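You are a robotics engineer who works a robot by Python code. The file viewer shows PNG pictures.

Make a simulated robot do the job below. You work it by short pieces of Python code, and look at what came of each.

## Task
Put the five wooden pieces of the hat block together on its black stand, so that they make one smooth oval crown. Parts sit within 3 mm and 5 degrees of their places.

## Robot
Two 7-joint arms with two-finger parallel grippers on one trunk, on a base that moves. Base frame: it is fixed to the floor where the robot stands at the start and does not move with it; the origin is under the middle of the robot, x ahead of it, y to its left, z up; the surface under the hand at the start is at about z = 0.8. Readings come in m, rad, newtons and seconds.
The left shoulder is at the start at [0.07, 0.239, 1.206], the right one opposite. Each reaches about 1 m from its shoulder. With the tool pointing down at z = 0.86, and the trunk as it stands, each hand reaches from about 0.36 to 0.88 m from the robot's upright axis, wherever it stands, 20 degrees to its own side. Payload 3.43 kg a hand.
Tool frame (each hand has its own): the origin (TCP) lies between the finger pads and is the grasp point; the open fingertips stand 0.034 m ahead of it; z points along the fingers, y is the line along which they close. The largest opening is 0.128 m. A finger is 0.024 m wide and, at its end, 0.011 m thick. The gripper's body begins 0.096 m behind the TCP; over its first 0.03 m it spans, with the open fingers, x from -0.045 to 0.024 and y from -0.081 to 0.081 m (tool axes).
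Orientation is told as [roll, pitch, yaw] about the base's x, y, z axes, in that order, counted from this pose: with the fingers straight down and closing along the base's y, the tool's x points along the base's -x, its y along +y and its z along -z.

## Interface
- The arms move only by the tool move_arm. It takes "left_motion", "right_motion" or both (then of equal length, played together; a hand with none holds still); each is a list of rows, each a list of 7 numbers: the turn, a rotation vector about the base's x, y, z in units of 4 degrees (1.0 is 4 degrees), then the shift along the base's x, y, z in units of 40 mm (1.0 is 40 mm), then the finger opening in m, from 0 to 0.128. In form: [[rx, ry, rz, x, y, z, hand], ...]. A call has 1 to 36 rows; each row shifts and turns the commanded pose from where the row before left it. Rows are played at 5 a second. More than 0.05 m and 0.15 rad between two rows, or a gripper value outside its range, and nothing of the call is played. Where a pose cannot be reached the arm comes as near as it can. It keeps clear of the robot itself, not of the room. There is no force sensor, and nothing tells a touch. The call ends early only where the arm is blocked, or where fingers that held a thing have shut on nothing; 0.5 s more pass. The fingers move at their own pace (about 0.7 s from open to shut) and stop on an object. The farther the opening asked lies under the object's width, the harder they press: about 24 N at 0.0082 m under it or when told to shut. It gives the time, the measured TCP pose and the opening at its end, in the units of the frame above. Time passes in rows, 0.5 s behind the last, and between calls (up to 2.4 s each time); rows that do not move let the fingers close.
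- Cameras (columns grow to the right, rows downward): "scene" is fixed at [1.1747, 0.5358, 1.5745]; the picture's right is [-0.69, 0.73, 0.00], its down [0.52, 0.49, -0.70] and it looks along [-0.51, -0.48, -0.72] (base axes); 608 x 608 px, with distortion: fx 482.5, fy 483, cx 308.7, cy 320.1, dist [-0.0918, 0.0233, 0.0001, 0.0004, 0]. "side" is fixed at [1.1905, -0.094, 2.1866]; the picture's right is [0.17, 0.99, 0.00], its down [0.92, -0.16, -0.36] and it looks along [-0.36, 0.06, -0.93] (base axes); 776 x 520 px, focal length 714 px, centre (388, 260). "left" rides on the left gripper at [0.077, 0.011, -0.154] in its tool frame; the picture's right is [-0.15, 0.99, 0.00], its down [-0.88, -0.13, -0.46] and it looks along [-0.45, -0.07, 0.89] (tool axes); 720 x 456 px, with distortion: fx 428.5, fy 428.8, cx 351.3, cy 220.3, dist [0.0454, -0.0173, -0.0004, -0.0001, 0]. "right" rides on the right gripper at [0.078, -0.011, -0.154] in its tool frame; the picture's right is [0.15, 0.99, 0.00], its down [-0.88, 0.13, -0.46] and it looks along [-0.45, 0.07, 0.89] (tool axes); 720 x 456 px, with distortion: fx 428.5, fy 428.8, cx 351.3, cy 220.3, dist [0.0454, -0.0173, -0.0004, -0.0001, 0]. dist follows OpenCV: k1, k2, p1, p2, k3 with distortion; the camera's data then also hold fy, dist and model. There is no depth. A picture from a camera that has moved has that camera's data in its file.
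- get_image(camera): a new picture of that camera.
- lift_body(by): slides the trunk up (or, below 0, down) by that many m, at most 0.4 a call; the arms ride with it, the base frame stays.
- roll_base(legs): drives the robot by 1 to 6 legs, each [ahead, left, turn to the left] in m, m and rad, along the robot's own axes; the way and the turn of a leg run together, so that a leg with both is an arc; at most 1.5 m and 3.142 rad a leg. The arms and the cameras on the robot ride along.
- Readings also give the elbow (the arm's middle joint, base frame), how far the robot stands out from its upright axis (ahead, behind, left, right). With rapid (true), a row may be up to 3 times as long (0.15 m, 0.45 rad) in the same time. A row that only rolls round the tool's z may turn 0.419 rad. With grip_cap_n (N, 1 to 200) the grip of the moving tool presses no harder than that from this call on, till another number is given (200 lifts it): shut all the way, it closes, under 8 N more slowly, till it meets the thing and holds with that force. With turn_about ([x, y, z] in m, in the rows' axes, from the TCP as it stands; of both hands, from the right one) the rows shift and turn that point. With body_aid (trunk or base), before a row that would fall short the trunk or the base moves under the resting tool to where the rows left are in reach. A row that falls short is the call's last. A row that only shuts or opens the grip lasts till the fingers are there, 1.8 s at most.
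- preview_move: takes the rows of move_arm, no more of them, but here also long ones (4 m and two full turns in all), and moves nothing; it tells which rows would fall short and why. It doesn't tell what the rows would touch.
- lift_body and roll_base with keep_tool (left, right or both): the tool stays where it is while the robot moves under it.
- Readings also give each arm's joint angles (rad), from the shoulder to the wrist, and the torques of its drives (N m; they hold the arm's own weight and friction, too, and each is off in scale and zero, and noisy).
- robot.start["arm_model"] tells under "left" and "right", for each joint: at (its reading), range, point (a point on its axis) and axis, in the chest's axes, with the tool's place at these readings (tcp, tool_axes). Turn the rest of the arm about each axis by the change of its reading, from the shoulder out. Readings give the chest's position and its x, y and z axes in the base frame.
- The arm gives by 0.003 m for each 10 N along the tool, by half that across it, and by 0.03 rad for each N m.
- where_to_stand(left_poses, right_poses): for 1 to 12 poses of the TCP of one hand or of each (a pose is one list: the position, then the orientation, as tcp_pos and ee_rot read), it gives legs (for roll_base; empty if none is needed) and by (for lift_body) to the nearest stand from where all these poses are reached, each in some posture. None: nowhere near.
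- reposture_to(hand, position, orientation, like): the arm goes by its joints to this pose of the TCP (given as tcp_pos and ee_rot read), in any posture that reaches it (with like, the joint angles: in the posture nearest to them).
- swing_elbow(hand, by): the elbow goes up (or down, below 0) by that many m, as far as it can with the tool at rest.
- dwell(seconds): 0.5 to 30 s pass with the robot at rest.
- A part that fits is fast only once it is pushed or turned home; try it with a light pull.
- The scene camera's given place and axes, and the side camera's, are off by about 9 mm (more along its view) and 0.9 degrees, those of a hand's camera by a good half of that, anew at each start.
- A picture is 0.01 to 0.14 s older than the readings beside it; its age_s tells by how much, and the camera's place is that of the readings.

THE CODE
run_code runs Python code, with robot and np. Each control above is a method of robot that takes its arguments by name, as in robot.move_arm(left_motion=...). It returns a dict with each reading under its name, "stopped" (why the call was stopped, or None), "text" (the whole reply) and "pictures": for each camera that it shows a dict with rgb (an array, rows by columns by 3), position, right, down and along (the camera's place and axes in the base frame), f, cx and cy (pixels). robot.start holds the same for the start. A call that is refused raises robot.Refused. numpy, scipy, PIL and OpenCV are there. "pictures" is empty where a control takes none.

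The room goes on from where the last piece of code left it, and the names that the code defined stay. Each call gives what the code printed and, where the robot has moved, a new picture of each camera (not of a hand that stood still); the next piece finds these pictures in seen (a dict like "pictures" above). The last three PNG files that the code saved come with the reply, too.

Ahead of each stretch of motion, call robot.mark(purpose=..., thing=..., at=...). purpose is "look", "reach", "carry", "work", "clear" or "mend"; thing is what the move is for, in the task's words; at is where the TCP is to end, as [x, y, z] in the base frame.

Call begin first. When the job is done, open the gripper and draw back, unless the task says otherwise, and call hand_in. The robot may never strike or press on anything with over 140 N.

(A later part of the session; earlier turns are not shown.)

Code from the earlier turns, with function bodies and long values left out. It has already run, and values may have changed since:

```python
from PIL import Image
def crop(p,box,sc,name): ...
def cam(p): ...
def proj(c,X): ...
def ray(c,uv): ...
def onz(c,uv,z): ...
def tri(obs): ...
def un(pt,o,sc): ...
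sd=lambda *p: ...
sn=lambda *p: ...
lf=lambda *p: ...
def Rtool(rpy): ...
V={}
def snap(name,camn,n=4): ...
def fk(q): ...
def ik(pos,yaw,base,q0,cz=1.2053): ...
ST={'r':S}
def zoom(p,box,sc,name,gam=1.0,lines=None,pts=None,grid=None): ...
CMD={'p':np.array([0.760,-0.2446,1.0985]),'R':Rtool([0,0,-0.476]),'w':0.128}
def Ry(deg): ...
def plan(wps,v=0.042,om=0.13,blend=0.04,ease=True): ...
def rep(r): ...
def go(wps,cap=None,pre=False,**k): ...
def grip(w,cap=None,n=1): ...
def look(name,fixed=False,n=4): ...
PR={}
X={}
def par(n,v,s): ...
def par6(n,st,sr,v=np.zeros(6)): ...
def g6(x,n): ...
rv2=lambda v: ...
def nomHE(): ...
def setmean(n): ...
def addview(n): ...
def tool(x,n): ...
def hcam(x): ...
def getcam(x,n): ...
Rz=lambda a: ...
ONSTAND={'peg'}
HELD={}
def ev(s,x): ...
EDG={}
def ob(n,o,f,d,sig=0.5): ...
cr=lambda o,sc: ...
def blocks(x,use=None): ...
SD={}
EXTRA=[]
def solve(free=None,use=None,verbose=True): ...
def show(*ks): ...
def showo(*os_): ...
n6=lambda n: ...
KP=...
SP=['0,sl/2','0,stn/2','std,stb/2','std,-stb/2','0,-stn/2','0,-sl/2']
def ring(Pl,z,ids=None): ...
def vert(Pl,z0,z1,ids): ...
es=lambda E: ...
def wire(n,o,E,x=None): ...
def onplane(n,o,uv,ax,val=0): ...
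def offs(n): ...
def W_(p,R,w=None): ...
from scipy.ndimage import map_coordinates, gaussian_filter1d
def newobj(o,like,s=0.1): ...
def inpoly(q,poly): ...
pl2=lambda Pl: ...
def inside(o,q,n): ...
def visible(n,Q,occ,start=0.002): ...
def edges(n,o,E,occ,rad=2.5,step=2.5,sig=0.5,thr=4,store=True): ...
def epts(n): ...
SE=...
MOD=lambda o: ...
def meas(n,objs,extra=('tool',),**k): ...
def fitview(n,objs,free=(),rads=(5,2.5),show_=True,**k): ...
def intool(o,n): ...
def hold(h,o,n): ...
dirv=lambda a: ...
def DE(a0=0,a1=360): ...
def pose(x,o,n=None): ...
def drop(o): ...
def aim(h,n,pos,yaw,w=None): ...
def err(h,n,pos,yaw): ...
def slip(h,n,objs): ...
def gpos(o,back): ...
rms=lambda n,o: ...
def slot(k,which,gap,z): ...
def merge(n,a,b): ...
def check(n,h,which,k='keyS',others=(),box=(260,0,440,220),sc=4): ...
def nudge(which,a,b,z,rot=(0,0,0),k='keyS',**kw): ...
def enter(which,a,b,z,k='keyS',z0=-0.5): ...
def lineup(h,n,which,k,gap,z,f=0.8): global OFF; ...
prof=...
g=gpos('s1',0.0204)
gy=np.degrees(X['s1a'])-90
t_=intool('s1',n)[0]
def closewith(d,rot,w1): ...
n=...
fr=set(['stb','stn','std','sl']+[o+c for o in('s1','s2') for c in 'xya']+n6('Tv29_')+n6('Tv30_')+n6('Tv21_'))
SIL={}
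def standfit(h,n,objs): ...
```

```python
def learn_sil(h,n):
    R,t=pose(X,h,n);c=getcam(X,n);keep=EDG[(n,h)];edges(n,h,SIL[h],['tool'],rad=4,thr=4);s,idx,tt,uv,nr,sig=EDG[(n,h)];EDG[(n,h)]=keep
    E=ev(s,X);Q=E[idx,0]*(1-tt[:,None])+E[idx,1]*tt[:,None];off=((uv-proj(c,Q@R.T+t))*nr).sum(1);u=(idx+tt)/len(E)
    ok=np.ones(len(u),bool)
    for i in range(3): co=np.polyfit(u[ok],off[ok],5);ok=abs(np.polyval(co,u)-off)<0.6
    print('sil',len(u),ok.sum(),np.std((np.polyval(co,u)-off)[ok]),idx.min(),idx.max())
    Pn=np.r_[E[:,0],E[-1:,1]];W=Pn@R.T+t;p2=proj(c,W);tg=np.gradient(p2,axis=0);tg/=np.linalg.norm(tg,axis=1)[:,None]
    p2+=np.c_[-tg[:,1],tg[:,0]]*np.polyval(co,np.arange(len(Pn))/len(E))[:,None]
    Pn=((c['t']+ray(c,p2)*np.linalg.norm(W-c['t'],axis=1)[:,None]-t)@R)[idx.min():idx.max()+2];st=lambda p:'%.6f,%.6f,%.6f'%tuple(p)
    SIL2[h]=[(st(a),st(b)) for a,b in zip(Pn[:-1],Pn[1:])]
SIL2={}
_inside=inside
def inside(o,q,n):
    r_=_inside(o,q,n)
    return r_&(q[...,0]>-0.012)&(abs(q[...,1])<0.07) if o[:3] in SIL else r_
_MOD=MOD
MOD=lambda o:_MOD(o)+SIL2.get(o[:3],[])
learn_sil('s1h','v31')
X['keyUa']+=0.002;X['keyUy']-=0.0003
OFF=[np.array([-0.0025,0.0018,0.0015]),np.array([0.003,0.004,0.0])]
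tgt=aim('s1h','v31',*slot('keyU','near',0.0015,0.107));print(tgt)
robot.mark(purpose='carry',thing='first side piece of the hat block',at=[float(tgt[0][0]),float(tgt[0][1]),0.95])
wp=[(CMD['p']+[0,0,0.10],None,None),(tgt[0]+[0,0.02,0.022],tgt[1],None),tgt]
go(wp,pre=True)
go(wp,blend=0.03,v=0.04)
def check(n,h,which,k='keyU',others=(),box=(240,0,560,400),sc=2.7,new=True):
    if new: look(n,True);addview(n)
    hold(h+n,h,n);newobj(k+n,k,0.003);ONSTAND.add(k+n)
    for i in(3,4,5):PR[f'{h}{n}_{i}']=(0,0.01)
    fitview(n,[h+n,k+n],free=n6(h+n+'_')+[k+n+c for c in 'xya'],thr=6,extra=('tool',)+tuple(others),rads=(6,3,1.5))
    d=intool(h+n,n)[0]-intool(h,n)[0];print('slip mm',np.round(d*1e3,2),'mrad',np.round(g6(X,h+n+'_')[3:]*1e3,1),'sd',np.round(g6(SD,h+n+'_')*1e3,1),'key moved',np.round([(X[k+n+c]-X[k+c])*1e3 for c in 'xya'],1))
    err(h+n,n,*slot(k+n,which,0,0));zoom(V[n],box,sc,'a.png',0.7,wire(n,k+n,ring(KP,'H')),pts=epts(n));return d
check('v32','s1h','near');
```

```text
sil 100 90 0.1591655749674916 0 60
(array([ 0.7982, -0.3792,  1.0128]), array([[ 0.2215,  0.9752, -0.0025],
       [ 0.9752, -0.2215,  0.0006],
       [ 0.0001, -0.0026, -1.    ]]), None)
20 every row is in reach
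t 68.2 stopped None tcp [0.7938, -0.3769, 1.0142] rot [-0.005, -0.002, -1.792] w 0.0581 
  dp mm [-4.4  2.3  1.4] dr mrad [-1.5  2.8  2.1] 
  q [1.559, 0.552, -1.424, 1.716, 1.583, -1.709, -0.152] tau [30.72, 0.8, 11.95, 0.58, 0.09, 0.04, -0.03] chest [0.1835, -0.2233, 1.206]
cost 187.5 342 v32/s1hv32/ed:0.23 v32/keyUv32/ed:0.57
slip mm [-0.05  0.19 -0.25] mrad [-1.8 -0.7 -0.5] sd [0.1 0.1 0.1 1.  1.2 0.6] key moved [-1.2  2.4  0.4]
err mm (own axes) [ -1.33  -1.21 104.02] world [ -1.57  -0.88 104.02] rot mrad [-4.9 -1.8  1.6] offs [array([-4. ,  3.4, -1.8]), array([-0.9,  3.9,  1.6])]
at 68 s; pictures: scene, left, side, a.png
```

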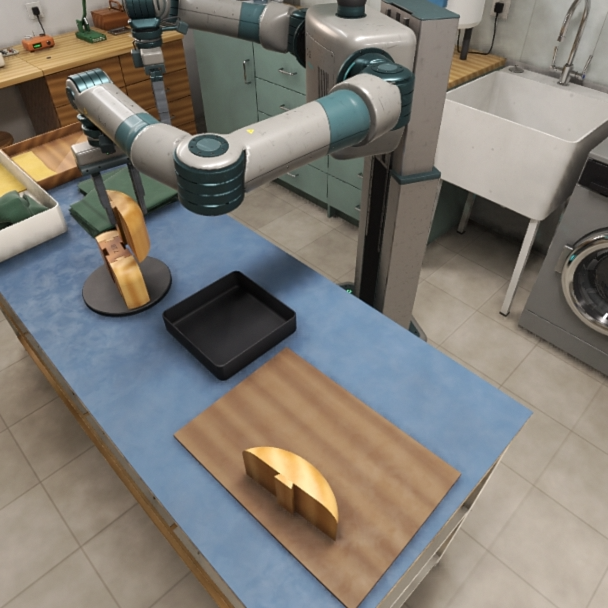

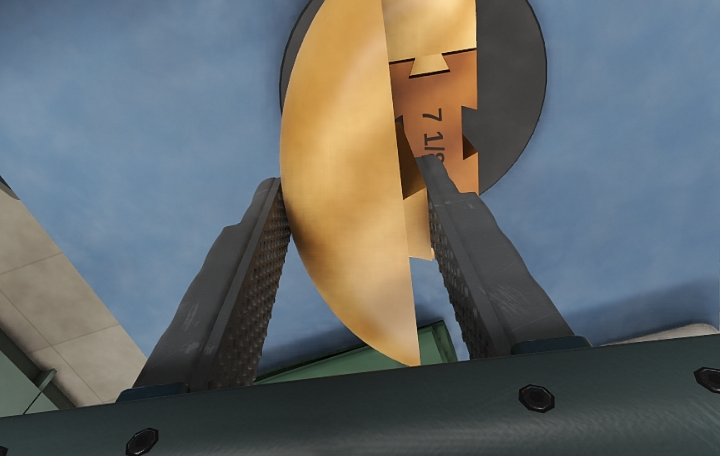

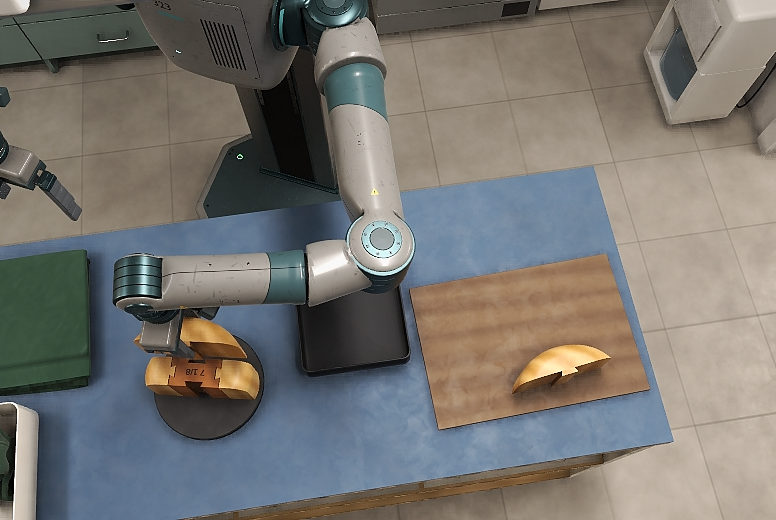

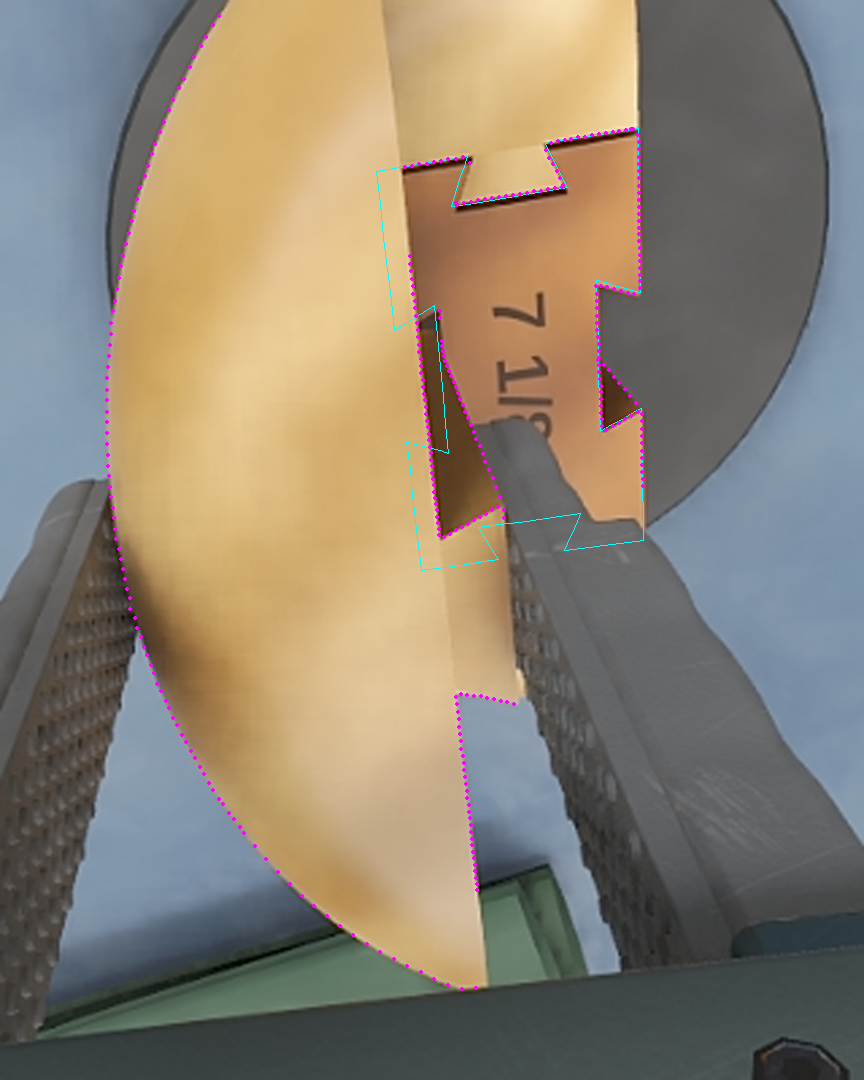

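```python
def edges(n,o,E,occ,rad=2.5,step=2.5,sig=0.5,thr=4,store=True):
    c=getcam(X,n);R,t=pose(X,o,n);s=es(E);EE=ev(s,X)@R.T+t;im=V[n]['img'];Hh,Ww=im.shape[:2]
    idx=[];tt=[]
    for i,(a,b) in enumerate(EE):
        ln=np.linalg.norm(np.diff(proj(c,[a,b]),axis=0))
        if ln<5 or ln>3000 or (o.startswith('key') and i in SKIP): continue
        k=np.linspace(2/ln,1-2/ln,max(1,int((ln-4)/step)+1));idx+=[i]*len(k);tt+=list(k)
    idx=np.array(idx);tt=np.array(tt);Q=EE[idx,0]*(1-tt[:,None])+EE[idx,1]*tt[:,None];uv=proj(c,Q);tg=proj(c,Q+1e-3*(EE[idx,1]-EE[idx,0]))-uv;tg/=np.linalg.norm(tg,axis=1)[:,None];nr=np.c_[-tg[:,1],tg[:,0]]
    ok=visible(n,Q,list(occ)+[o])&(uv>5).all(1)&(uv[:,0]<Ww-6)&(uv[:,1]<Hh-6)
    if V[n]['cam']=='left': ok&=uv[:,1]<404-0.11*uv[:,0]
    dist=np.linalg.norm(Q-c['t'],axis=1)
    for sg in(-1,1): ok&=visible(n,c['t']+ray(c,uv+sg*2.5*nr)*dist[:,None],[k for k in occ if k!=o],0.008)
    a=np.arange(-rad-2,rad+2.01,0.25);pr=0
    for k in(-0.8,0,0.8):
        g=uv[:,None]+nr[:,None]*a[None,:,None]+k*tg[:,None]
        pr=pr+np.stack([map_coordinates(im[...,ch],[g[...,1],g[...,0]],order=1,mode='nearest') for ch in range(3)],-1)/3
    gr=gaussian_filter1d(pr,2.0,axis=1,order=1,mode='nearest');G=np.linalg.norm(gr,axis=2)*4
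    if o.startswith('key'):
        ins=inpoly(onplane(n,o,uv+nr,2,X['H']),pl2(KP));G=np.where((idx<20)[:,None]&((gr[...,0]>0)!=ins[:,None]),0,G)
    Gm=G*(abs(a)<=rad);j=Gm.argmax(1).clip(1,len(a)-2);ii=np.arange(len(j))
    g0,g1,g2=G[ii,j-1],G[ii,j],G[ii,j+1];ok&=(g1>thr)&(g1>=g0)&(g1>=g2)&(abs(a[j])<=rad)
    off=a[j]+0.125*(g0-g2)/(g0-2*g1+g2-1e-9);m=uv+nr*off[:,None]
    if store and ok.sum(): EDG[(n,o)]=(s,idx[ok],tt[ok],m[ok],nr[ok],sig)
    return m[ok]
SKIP={6,8,16,18}
SEh=ring(SP,'H',[1,2,3])+[('0,stn/2,H','0,0.058,H'),('0,-stn/2,H','0,-0.058,H')]+vert(SP,0.04,'H',[2,3])
MOD=lambda o:SEh+SIL2[o[:3]] if o[:3] in SIL2 else _MOD(o)
check('v32','s1h','near',new=False,box=(370,30,500,210),sc=6);show(*n6('Tv32_'))
SB=ring(SP,0,range(5))+vert(SP,0,0.06,[0,2,3,5])
zoom(V['v32'],(380,100,430,150),18,'b.png',0.5,wire('v32','keyUv32',ring(KP,'H'))+wire('v32','s1hv32',SB));
Image.fromarray(np.hstack([zoom(V['v32_scene'],(90,185,160,315),8,None,0.8,w_) for w_ in(None,wire('v32_scene','s1hv32',SB)+wire('v32_scene','keyUv32',ring(KP,'H')))])).save('c.png')
```

```text
cost 51.3 347 v32/s1hv32/ed:0.16 v32/keyUv32/ed:0.26
slip mm [-0.04  0.03 -0.09] mrad [-0.1  0.2 -0.4] sd [0.1 0.1 0.1 1.2 1.3 0.5] key moved [-0.7  0.4  2. ]
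err mm (own axes) [ -2.39   0.58 107.27] world [ -2.21   1.1  107.27] rot mrad [-5.1 -0.7 -0. ] offs [array([-4. ,  3.5,  1.6]), array([-2.2,  3.4,  1.6])]
Tv32_0=0.0±0.7  Tv32_1=-0.0±0.7  Tv32_2=0.7±0.4  Tv32_3=0.0±1.2  Tv32_4=-0.5±1.2  Tv32_5=-0.0±1.2
at 68 s; pictures: a.png, b.png, c.png
```

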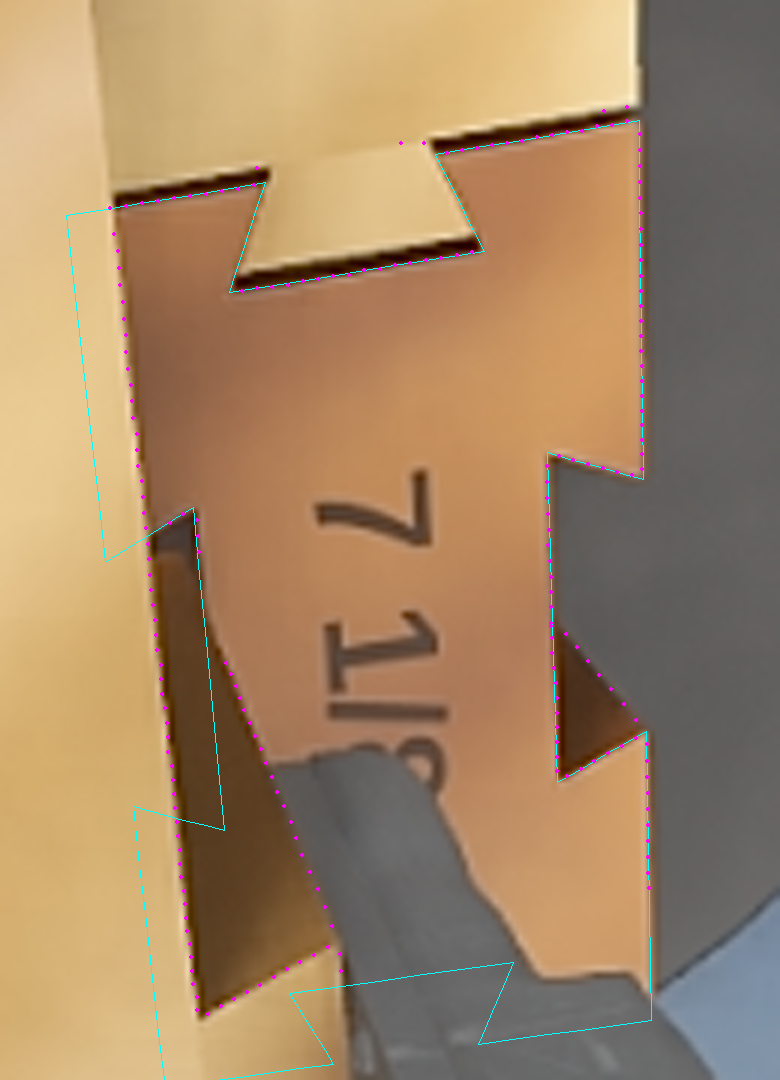

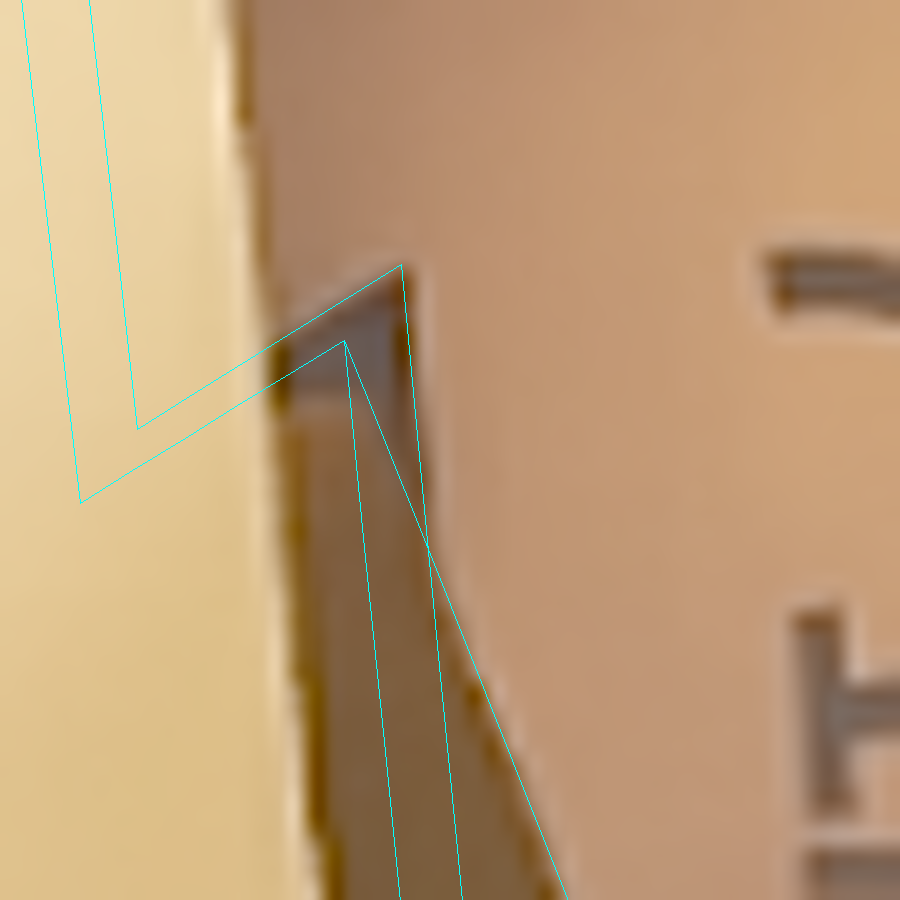

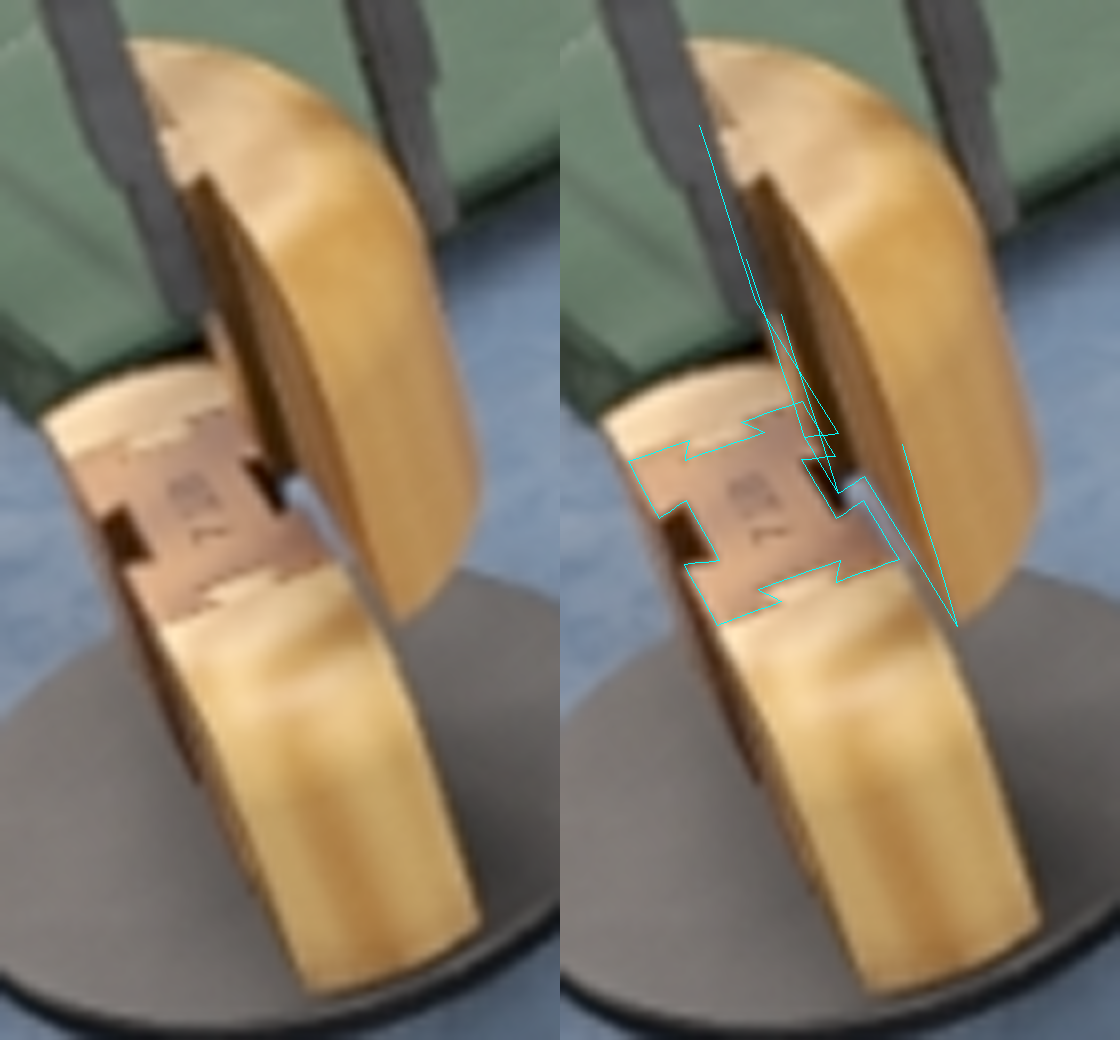

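```python
nudge('near',0.8,-0.5,-4.8,k='keyU')
check('v33','s1h','near',box=(370,30,500,210),sc=4);
```

```text
t 69.1 stopped None tcp [0.7954, -0.3759, 1.01] rot [-0.005, -0.002, -1.792] w 0.0581 
  dp mm [-3.5  4.   2. ] dr mrad [-1.5  2.8  2.1] 
  q [1.553, 0.552, -1.426, 1.714, 1.576, -1.705, -0.154] tau [31.03, 0.82, 11.73, 1.22, -0.04, 0.11, 0.06] chest [0.1835, -0.2235, 1.206]
cost 56.1 343 v33/s1hv33/ed:0.20 v33/keyUv33/ed:0.25
slip mm [-0.    0.1  -0.16] mrad [-0.9  0.6 -0.5] sd [0.1 0.1 0.1 1.2 1.3 0.5] key moved [-0.   0.8  1.8]
err mm (own axes) [ -1.63   0.03 102.97] world [ -1.58   0.39 102.97] rot mrad [-3.8 -2.5 -0.8] offs [array([-3.6,  3.7,  2.1]), array([-1.2,  2.5,  0.5])]
at 69 s; pictures: scene, left, side, a.png
```

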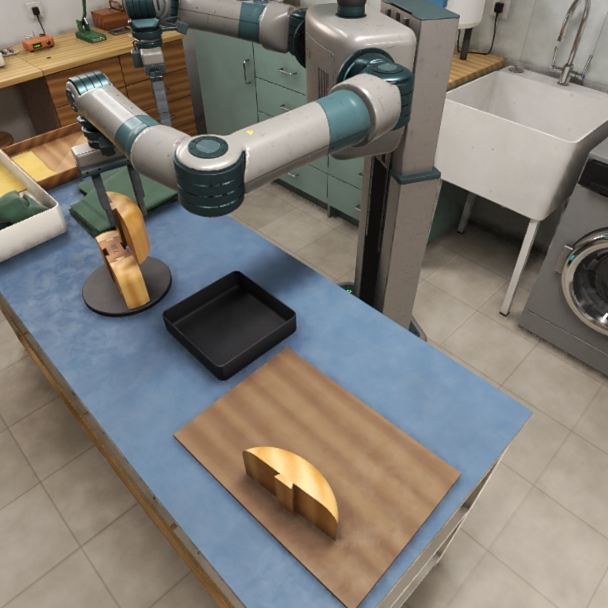

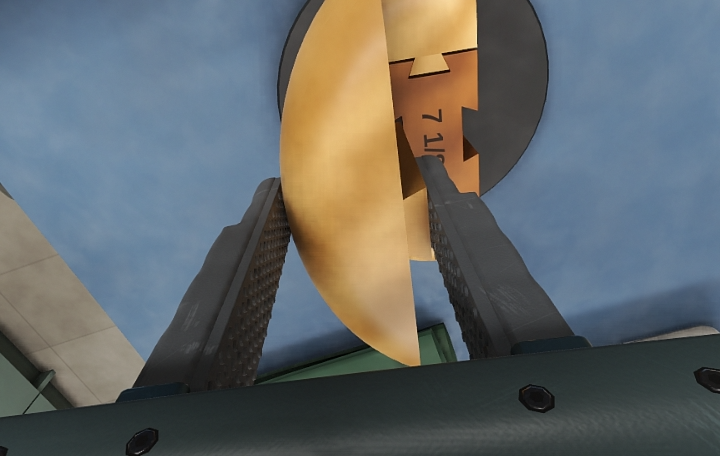

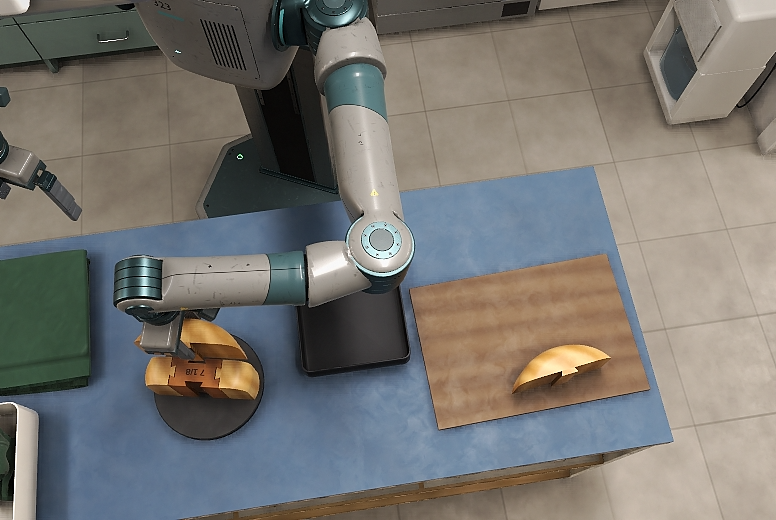

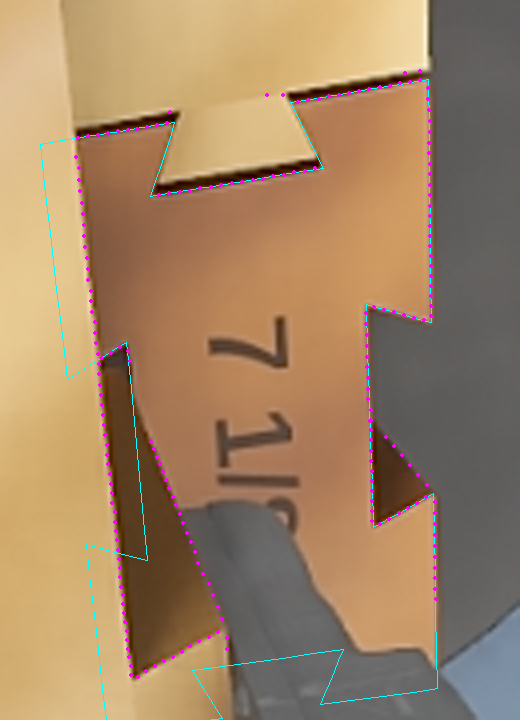

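```python
t0=ST['r']['left_joint torques'][0]
r=enter('near',0.1,0,-14,k='keyU',z0=-2)
d=check('v34','s1h','near')
zz=pose(X,'s1hv34','v34')[1][2]-X['zs']
if zz<0.0925 and abs(r['left_joint torques'][0]-t0)<2.5 and np.linalg.norm(d)<0.001:
    nudge('near',0.3,0,(0.043-zz)*1e3,k='keyU',v=0.014)
    check('v35','s1h','near')
```

```text
t 70.3 stopped None tcp [0.7948, -0.3781, 0.9955] rot [-0.005, -0.004, -1.792] w 0.0581 
  dp mm [-4.2  1.8  1.5] dr mrad [-3.4  3.3  2.1] 
  q [1.531, 0.553, -1.433, 1.716, 1.555, -1.686, -0.157] tau [30.65, 0.22, 11.54, 0.88, 0.14, -0.08, -0.03] chest [0.1835, -0.2234, 1.2061]
cost 36.2 344 v34/s1hv34/ed:0.15 v34/keyUv34/ed:0.19
slip mm [-0.03  0.02 -0.06] mrad [-0.1  0.2 -0.4] sd [0.1 0.1 0.1 1.2 1.3 0.5] key moved [-0.3 -0.2  3.1]
err mm (own axes) [-1.36 -0.21 88.53] world [-1.37  0.09 88.53] rot mrad [-6.1 -1.  -2.1] offs [array([-3.6,  2.6,  1.7]), array([-3.3,  3.1,  0.6])]
t 71.7 stopped None tcp [0.7959, -0.378, 0.9507] rot [-0.005, -0.002, -1.792] w 0.0581 
  dp mm [-3.4  2.   2.2] dr mrad [-1.5  2.8  2.1] 
  q [1.464, 0.553, -1.459, 1.714, 1.491, -1.637, -0.164] tau [30.86, 1.42, 11.53, 1.92, -0.01, 0.11, 0.07] chest [0.1836, -0.2234, 1.206]
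cost 56.4 357 v35/s1hv35/ed:0.22 v35/keyUv35/ed:0.20
slip mm [ 0.15  0.28 -0.28] mrad [-2.9  0.6 -0. ] sd [0.1 0.2 0.2 1.7 1.3 0.5] key moved [-0.5  0.   1.1]
err mm (own axes) [-0.14 -0.17 42.93] world [-0.18 -0.14 42.93] rot mrad [-4.7 -3.5 -0.1] offs [array([-3.2,  2.4,  1.4]), array([-1.6,  3.5,  1. ])]
at 72 s; pictures: scene, left, side, a.png
```

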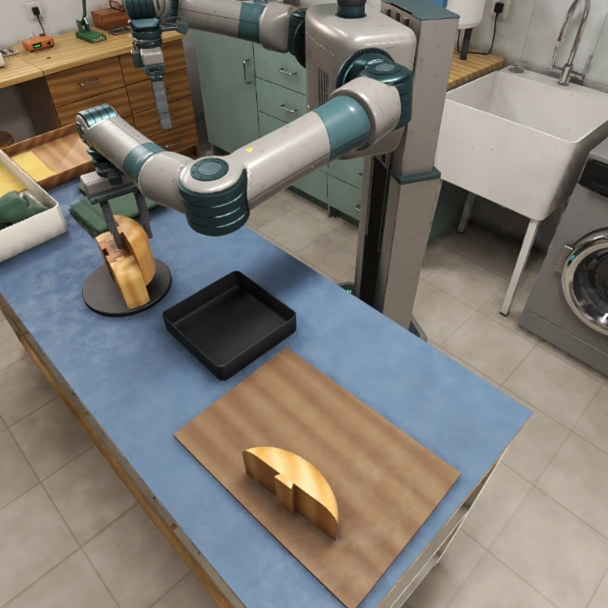

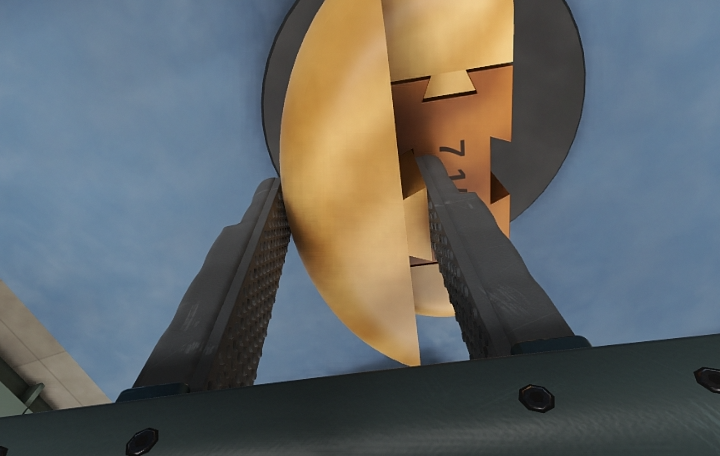

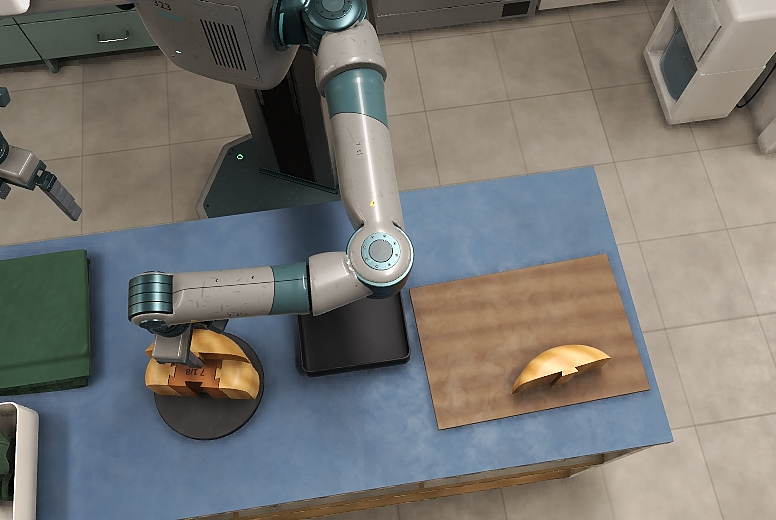

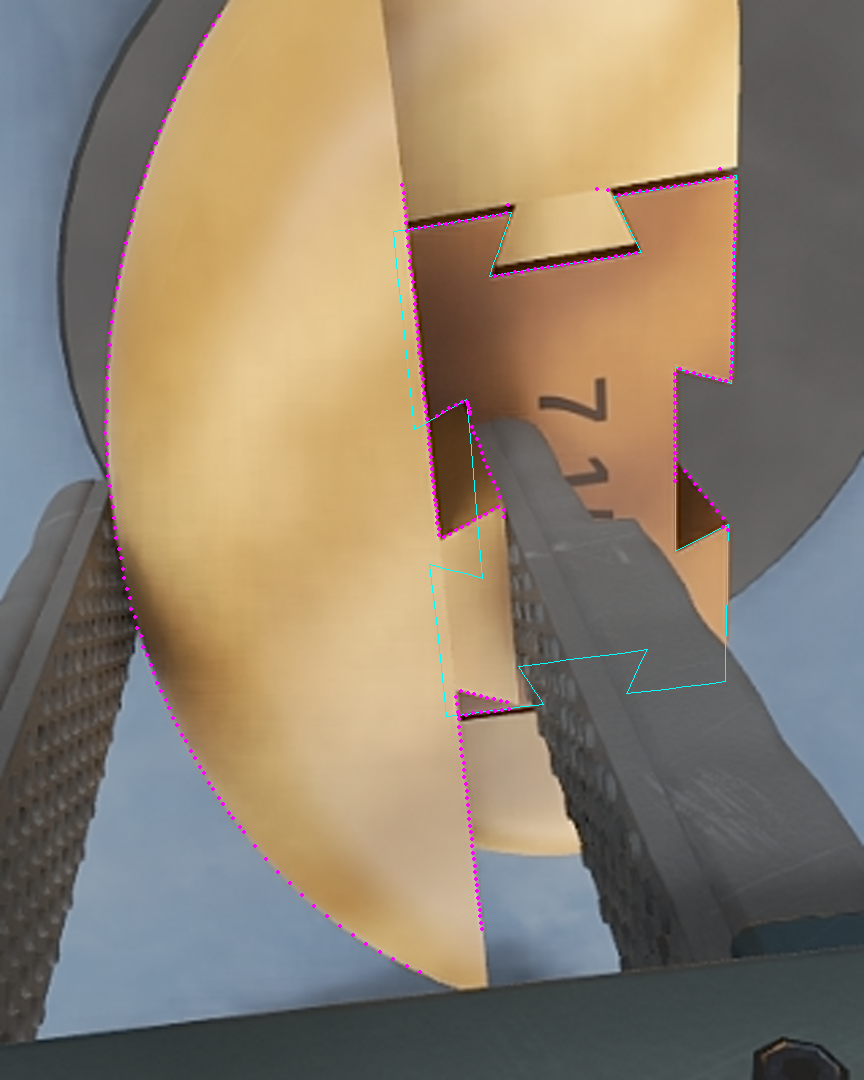

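```python
robot.mark(purpose='work',thing='first side piece of the hat block',at=[0.796,-0.378,0.95])
r=grip(0.056,cap=1.5,n=3);print(r['text'][:200])
look('v36',True);addview('v36')
Image.fromarray(np.hstack([zoom(V[n],(80,200,180,325),6,None,0.8) for n in('v35_scene','v36_scene')])).save('b.png')
```

```text
t 73.0 stopped stopped in row 3 (left hand): the held thing left the tool; the commanded pose is now the measured one tcp [0.7963, -0.3784, 0.9506] rot [-0.007, -0.001, -1.791] w 0.0557 
  dp mm [-3.   1.6  2.1] dr mrad [-0.1  4.6  3.1] 
  q [1.463, 0.552, -1.457, 1.707, 1.491, -1.637, -0.166] tau [29.54, 0.5, 10.53, 1.37, 0.12, -0.06, -0.04] chest [0.1832, -0.2234, 1.2061]
clock: 73.0
left_tcp_pos: [0.7963, -0.3784, 0.9506]
left_ee_rot: [-0.007, -0.001, -1.791]
left_gripper_width: 0.0557
left_joint angles: [1.463, 0.552, -1.457, 1.707, 1.491, -1.637, -0.166]
left_joint
at 73 s; pictures: scene, side, b.png
```

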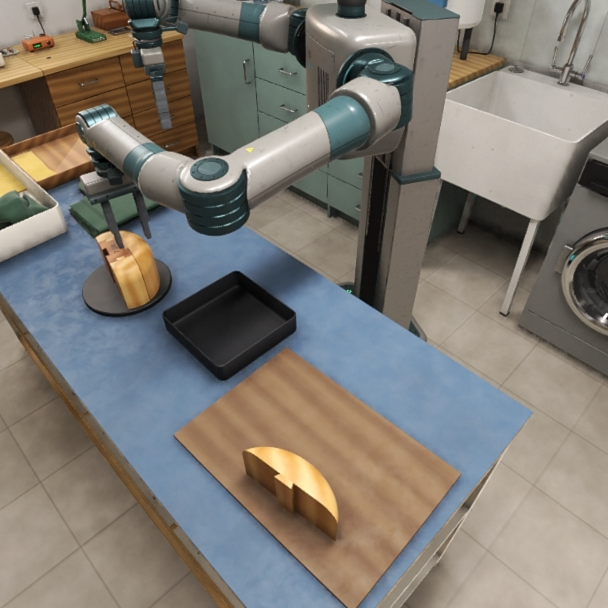

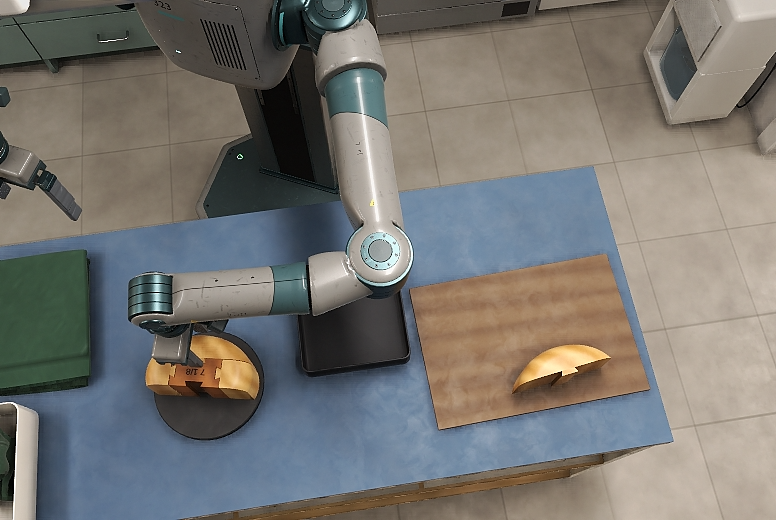

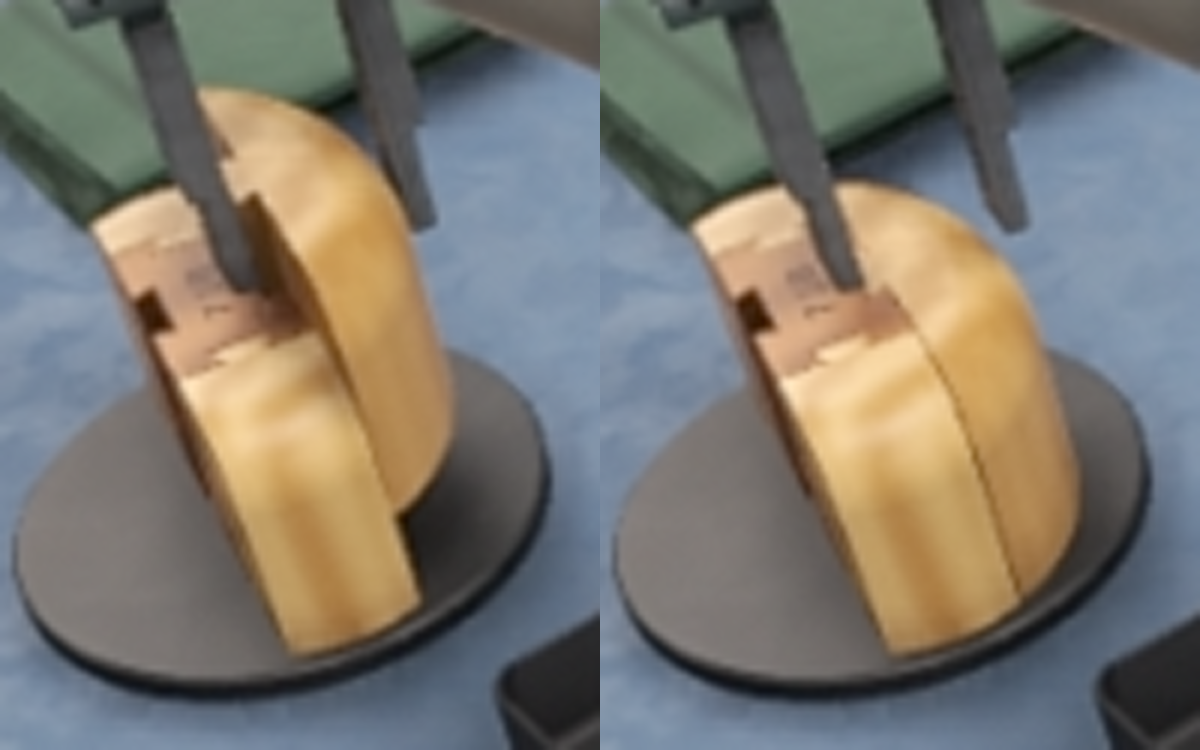

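```python
CMD.update(p=V['v36']['mt'].copy(),R=V['v36']['mR'].copy())
def place(o,k,which,gap):
    p,a=slot(k,which,gap,0);par(o+'x',p[0],0.003);par(o+'y',p[1],0.003);par(o+'a',a,0.05);ONSTAND.add(o)
n='v36';newobj('keyV','keyUv35',0.003);ONSTAND.add('keyV');place('sN','keyV','near',0.0007)
fitview(n,['keyV'],free=['keyVx','keyVy','keyVa'],thr=6,rads=(3,1.5));showo('keyUv35','keyV')
zoom(V[n],(250,0,600,340),3.4,'a.png',0.8)
zoom(V['v36_scene'],(80,215,180,325),9,'b.png',0.8,wire('v36_scene','sN',SB+prof)+wire('v36_scene','peg',DE()));
```

```text
cost 248.6 246 v36/keyV/ed:0.54
keyUv35 0.8412 -0.3888 -102.82  ±0.7 0.7 0.09
keyV 0.8414 -0.3884 -102.48  ±0.7 0.7 0.08
at 73 s; pictures: a.png, b.png
```

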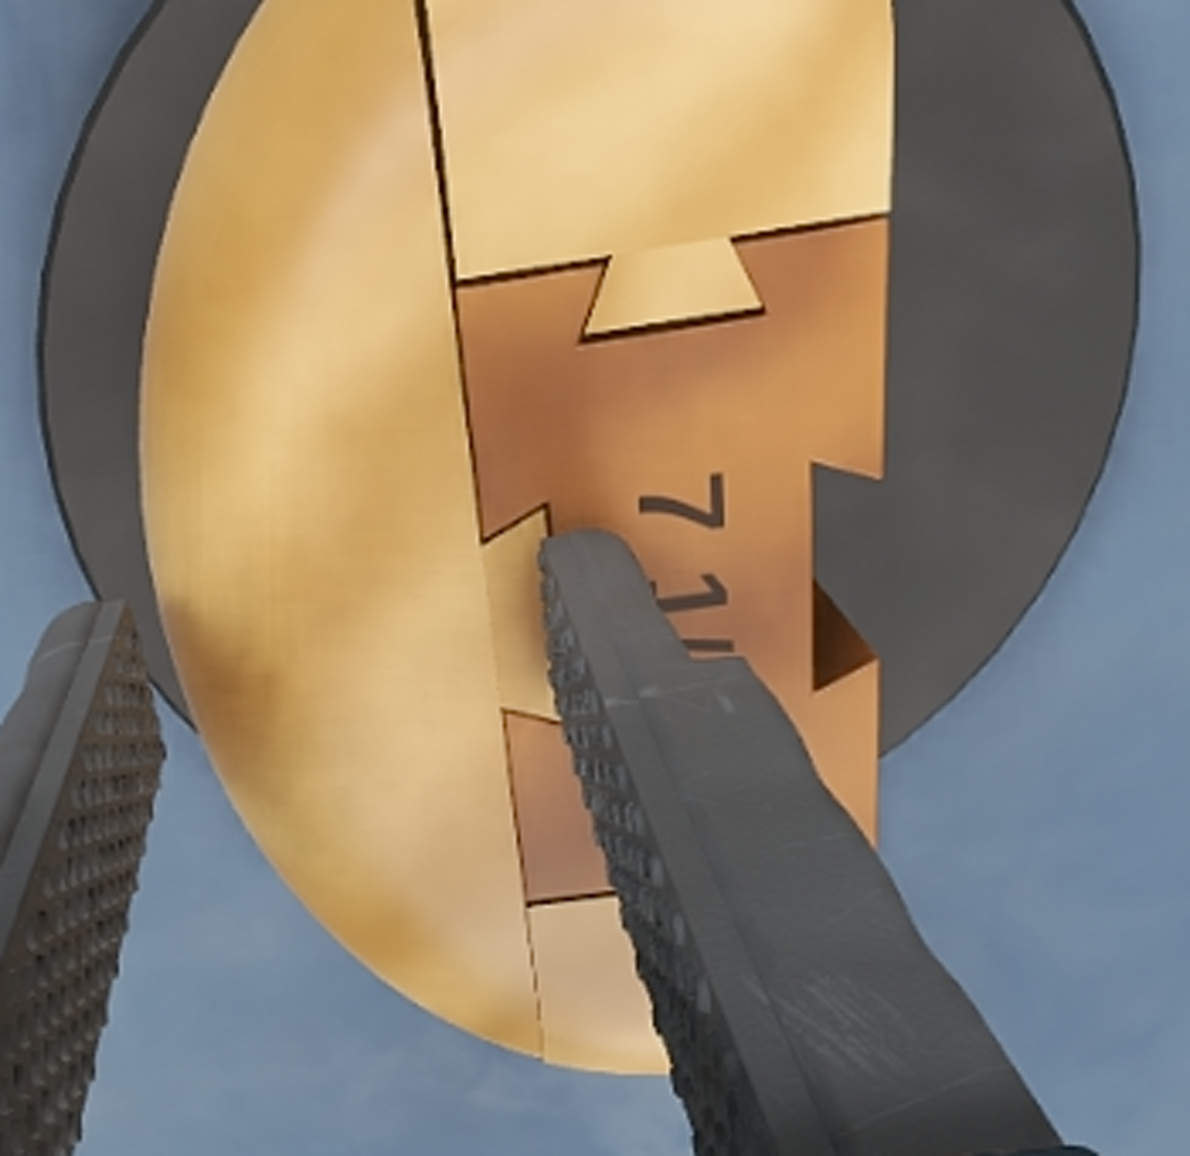

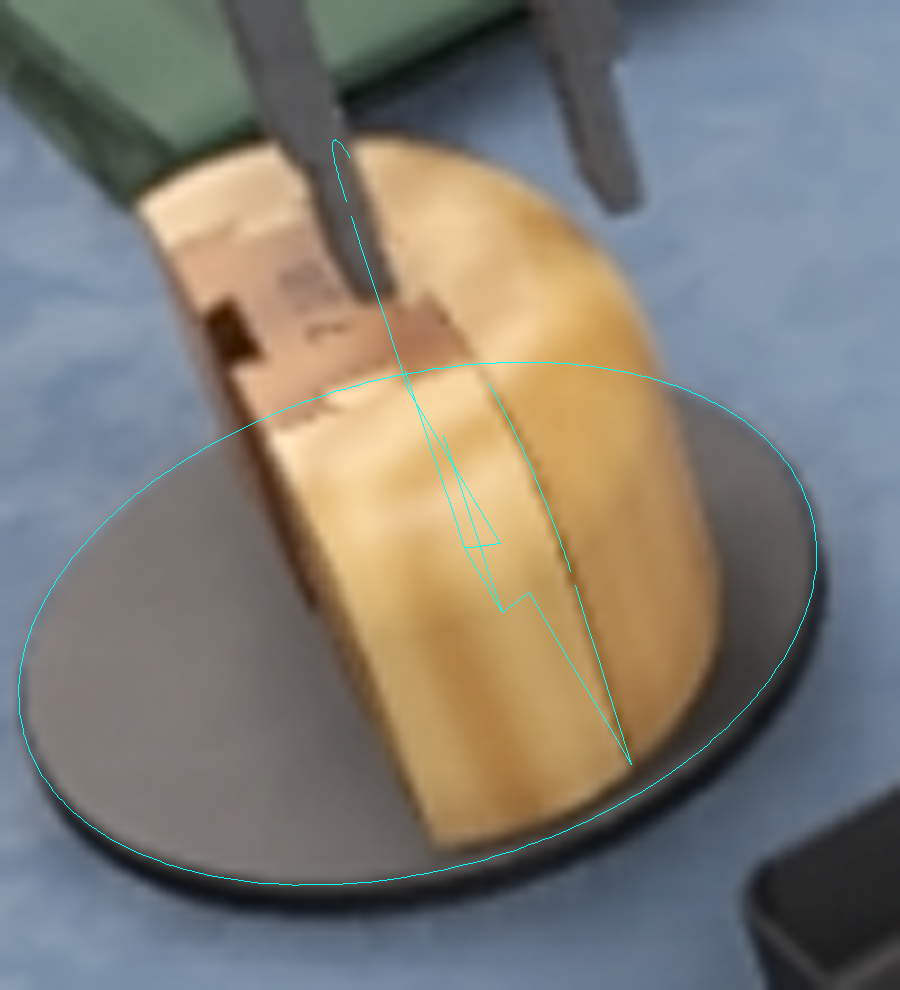

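```python
OFF=[np.zeros(3),np.zeros(3)]
g=gpos('s2',0.0204);gy=np.degrees(X['s2a'])-90
robot.mark(purpose='reach',thing='second side piece of the hat block',at=[*map(float,g),0.901])
go([(CMD['p']+[0,0,0.045],None,0.07),W_((*g,0.972),Ry(gy),0.092)],blend=0.03,v=0.046,cap=200)
n='v37';look(n,True);addview(n);newobj('s2b','s2')
fitview(n,['s2b','board'],free=['s2bx','s2by','s2ba'],thr=6);showo('s2','s2b');print(offs(n));show(*n6('Tv37_'))
zoom(V[n],(260,0,720,330),2,'a.png',0.7,pts=epts(n));
```

```text
t 77.6 stopped None tcp [0.9278, 0.2758, 0.9717] rot [0.001, -0.003, -1.454] w 0.0915 
  dp mm [-0.3  1.3 -0.3] dr mrad [-2.9 -1.3  1. ] 
  q [1.339, 1.543, -1.314, 1.295, 1.56, -1.59, -1.225] tau [11.74, 7.17, 9.95, 1.12, -0.05, -0.05, 0.06] chest [0.1832, -0.2191, 1.2051]
cost 12.8 175 v37/s2b/ed:0.12 v37/board/ed:0.20
s2 0.9484 0.2768 6.64  ±0.1 0.1 0.06
s2b 0.9482 0.2766 6.59  ±0.2 0.4 0.08
(array([-0.0008,  0.0005,  0.0001]), array([-0.0042, -0.0002,  0.0006]))
Tv37_0=0.1±0.2  Tv37_1=-1.0±0.5  Tv37_2=0.6±0.2  Tv37_3=-1.1±1.0  Tv37_4=0.5±0.9  Tv37_5=0.6±0.9
at 78 s; pictures: scene, left, side, a.png
```

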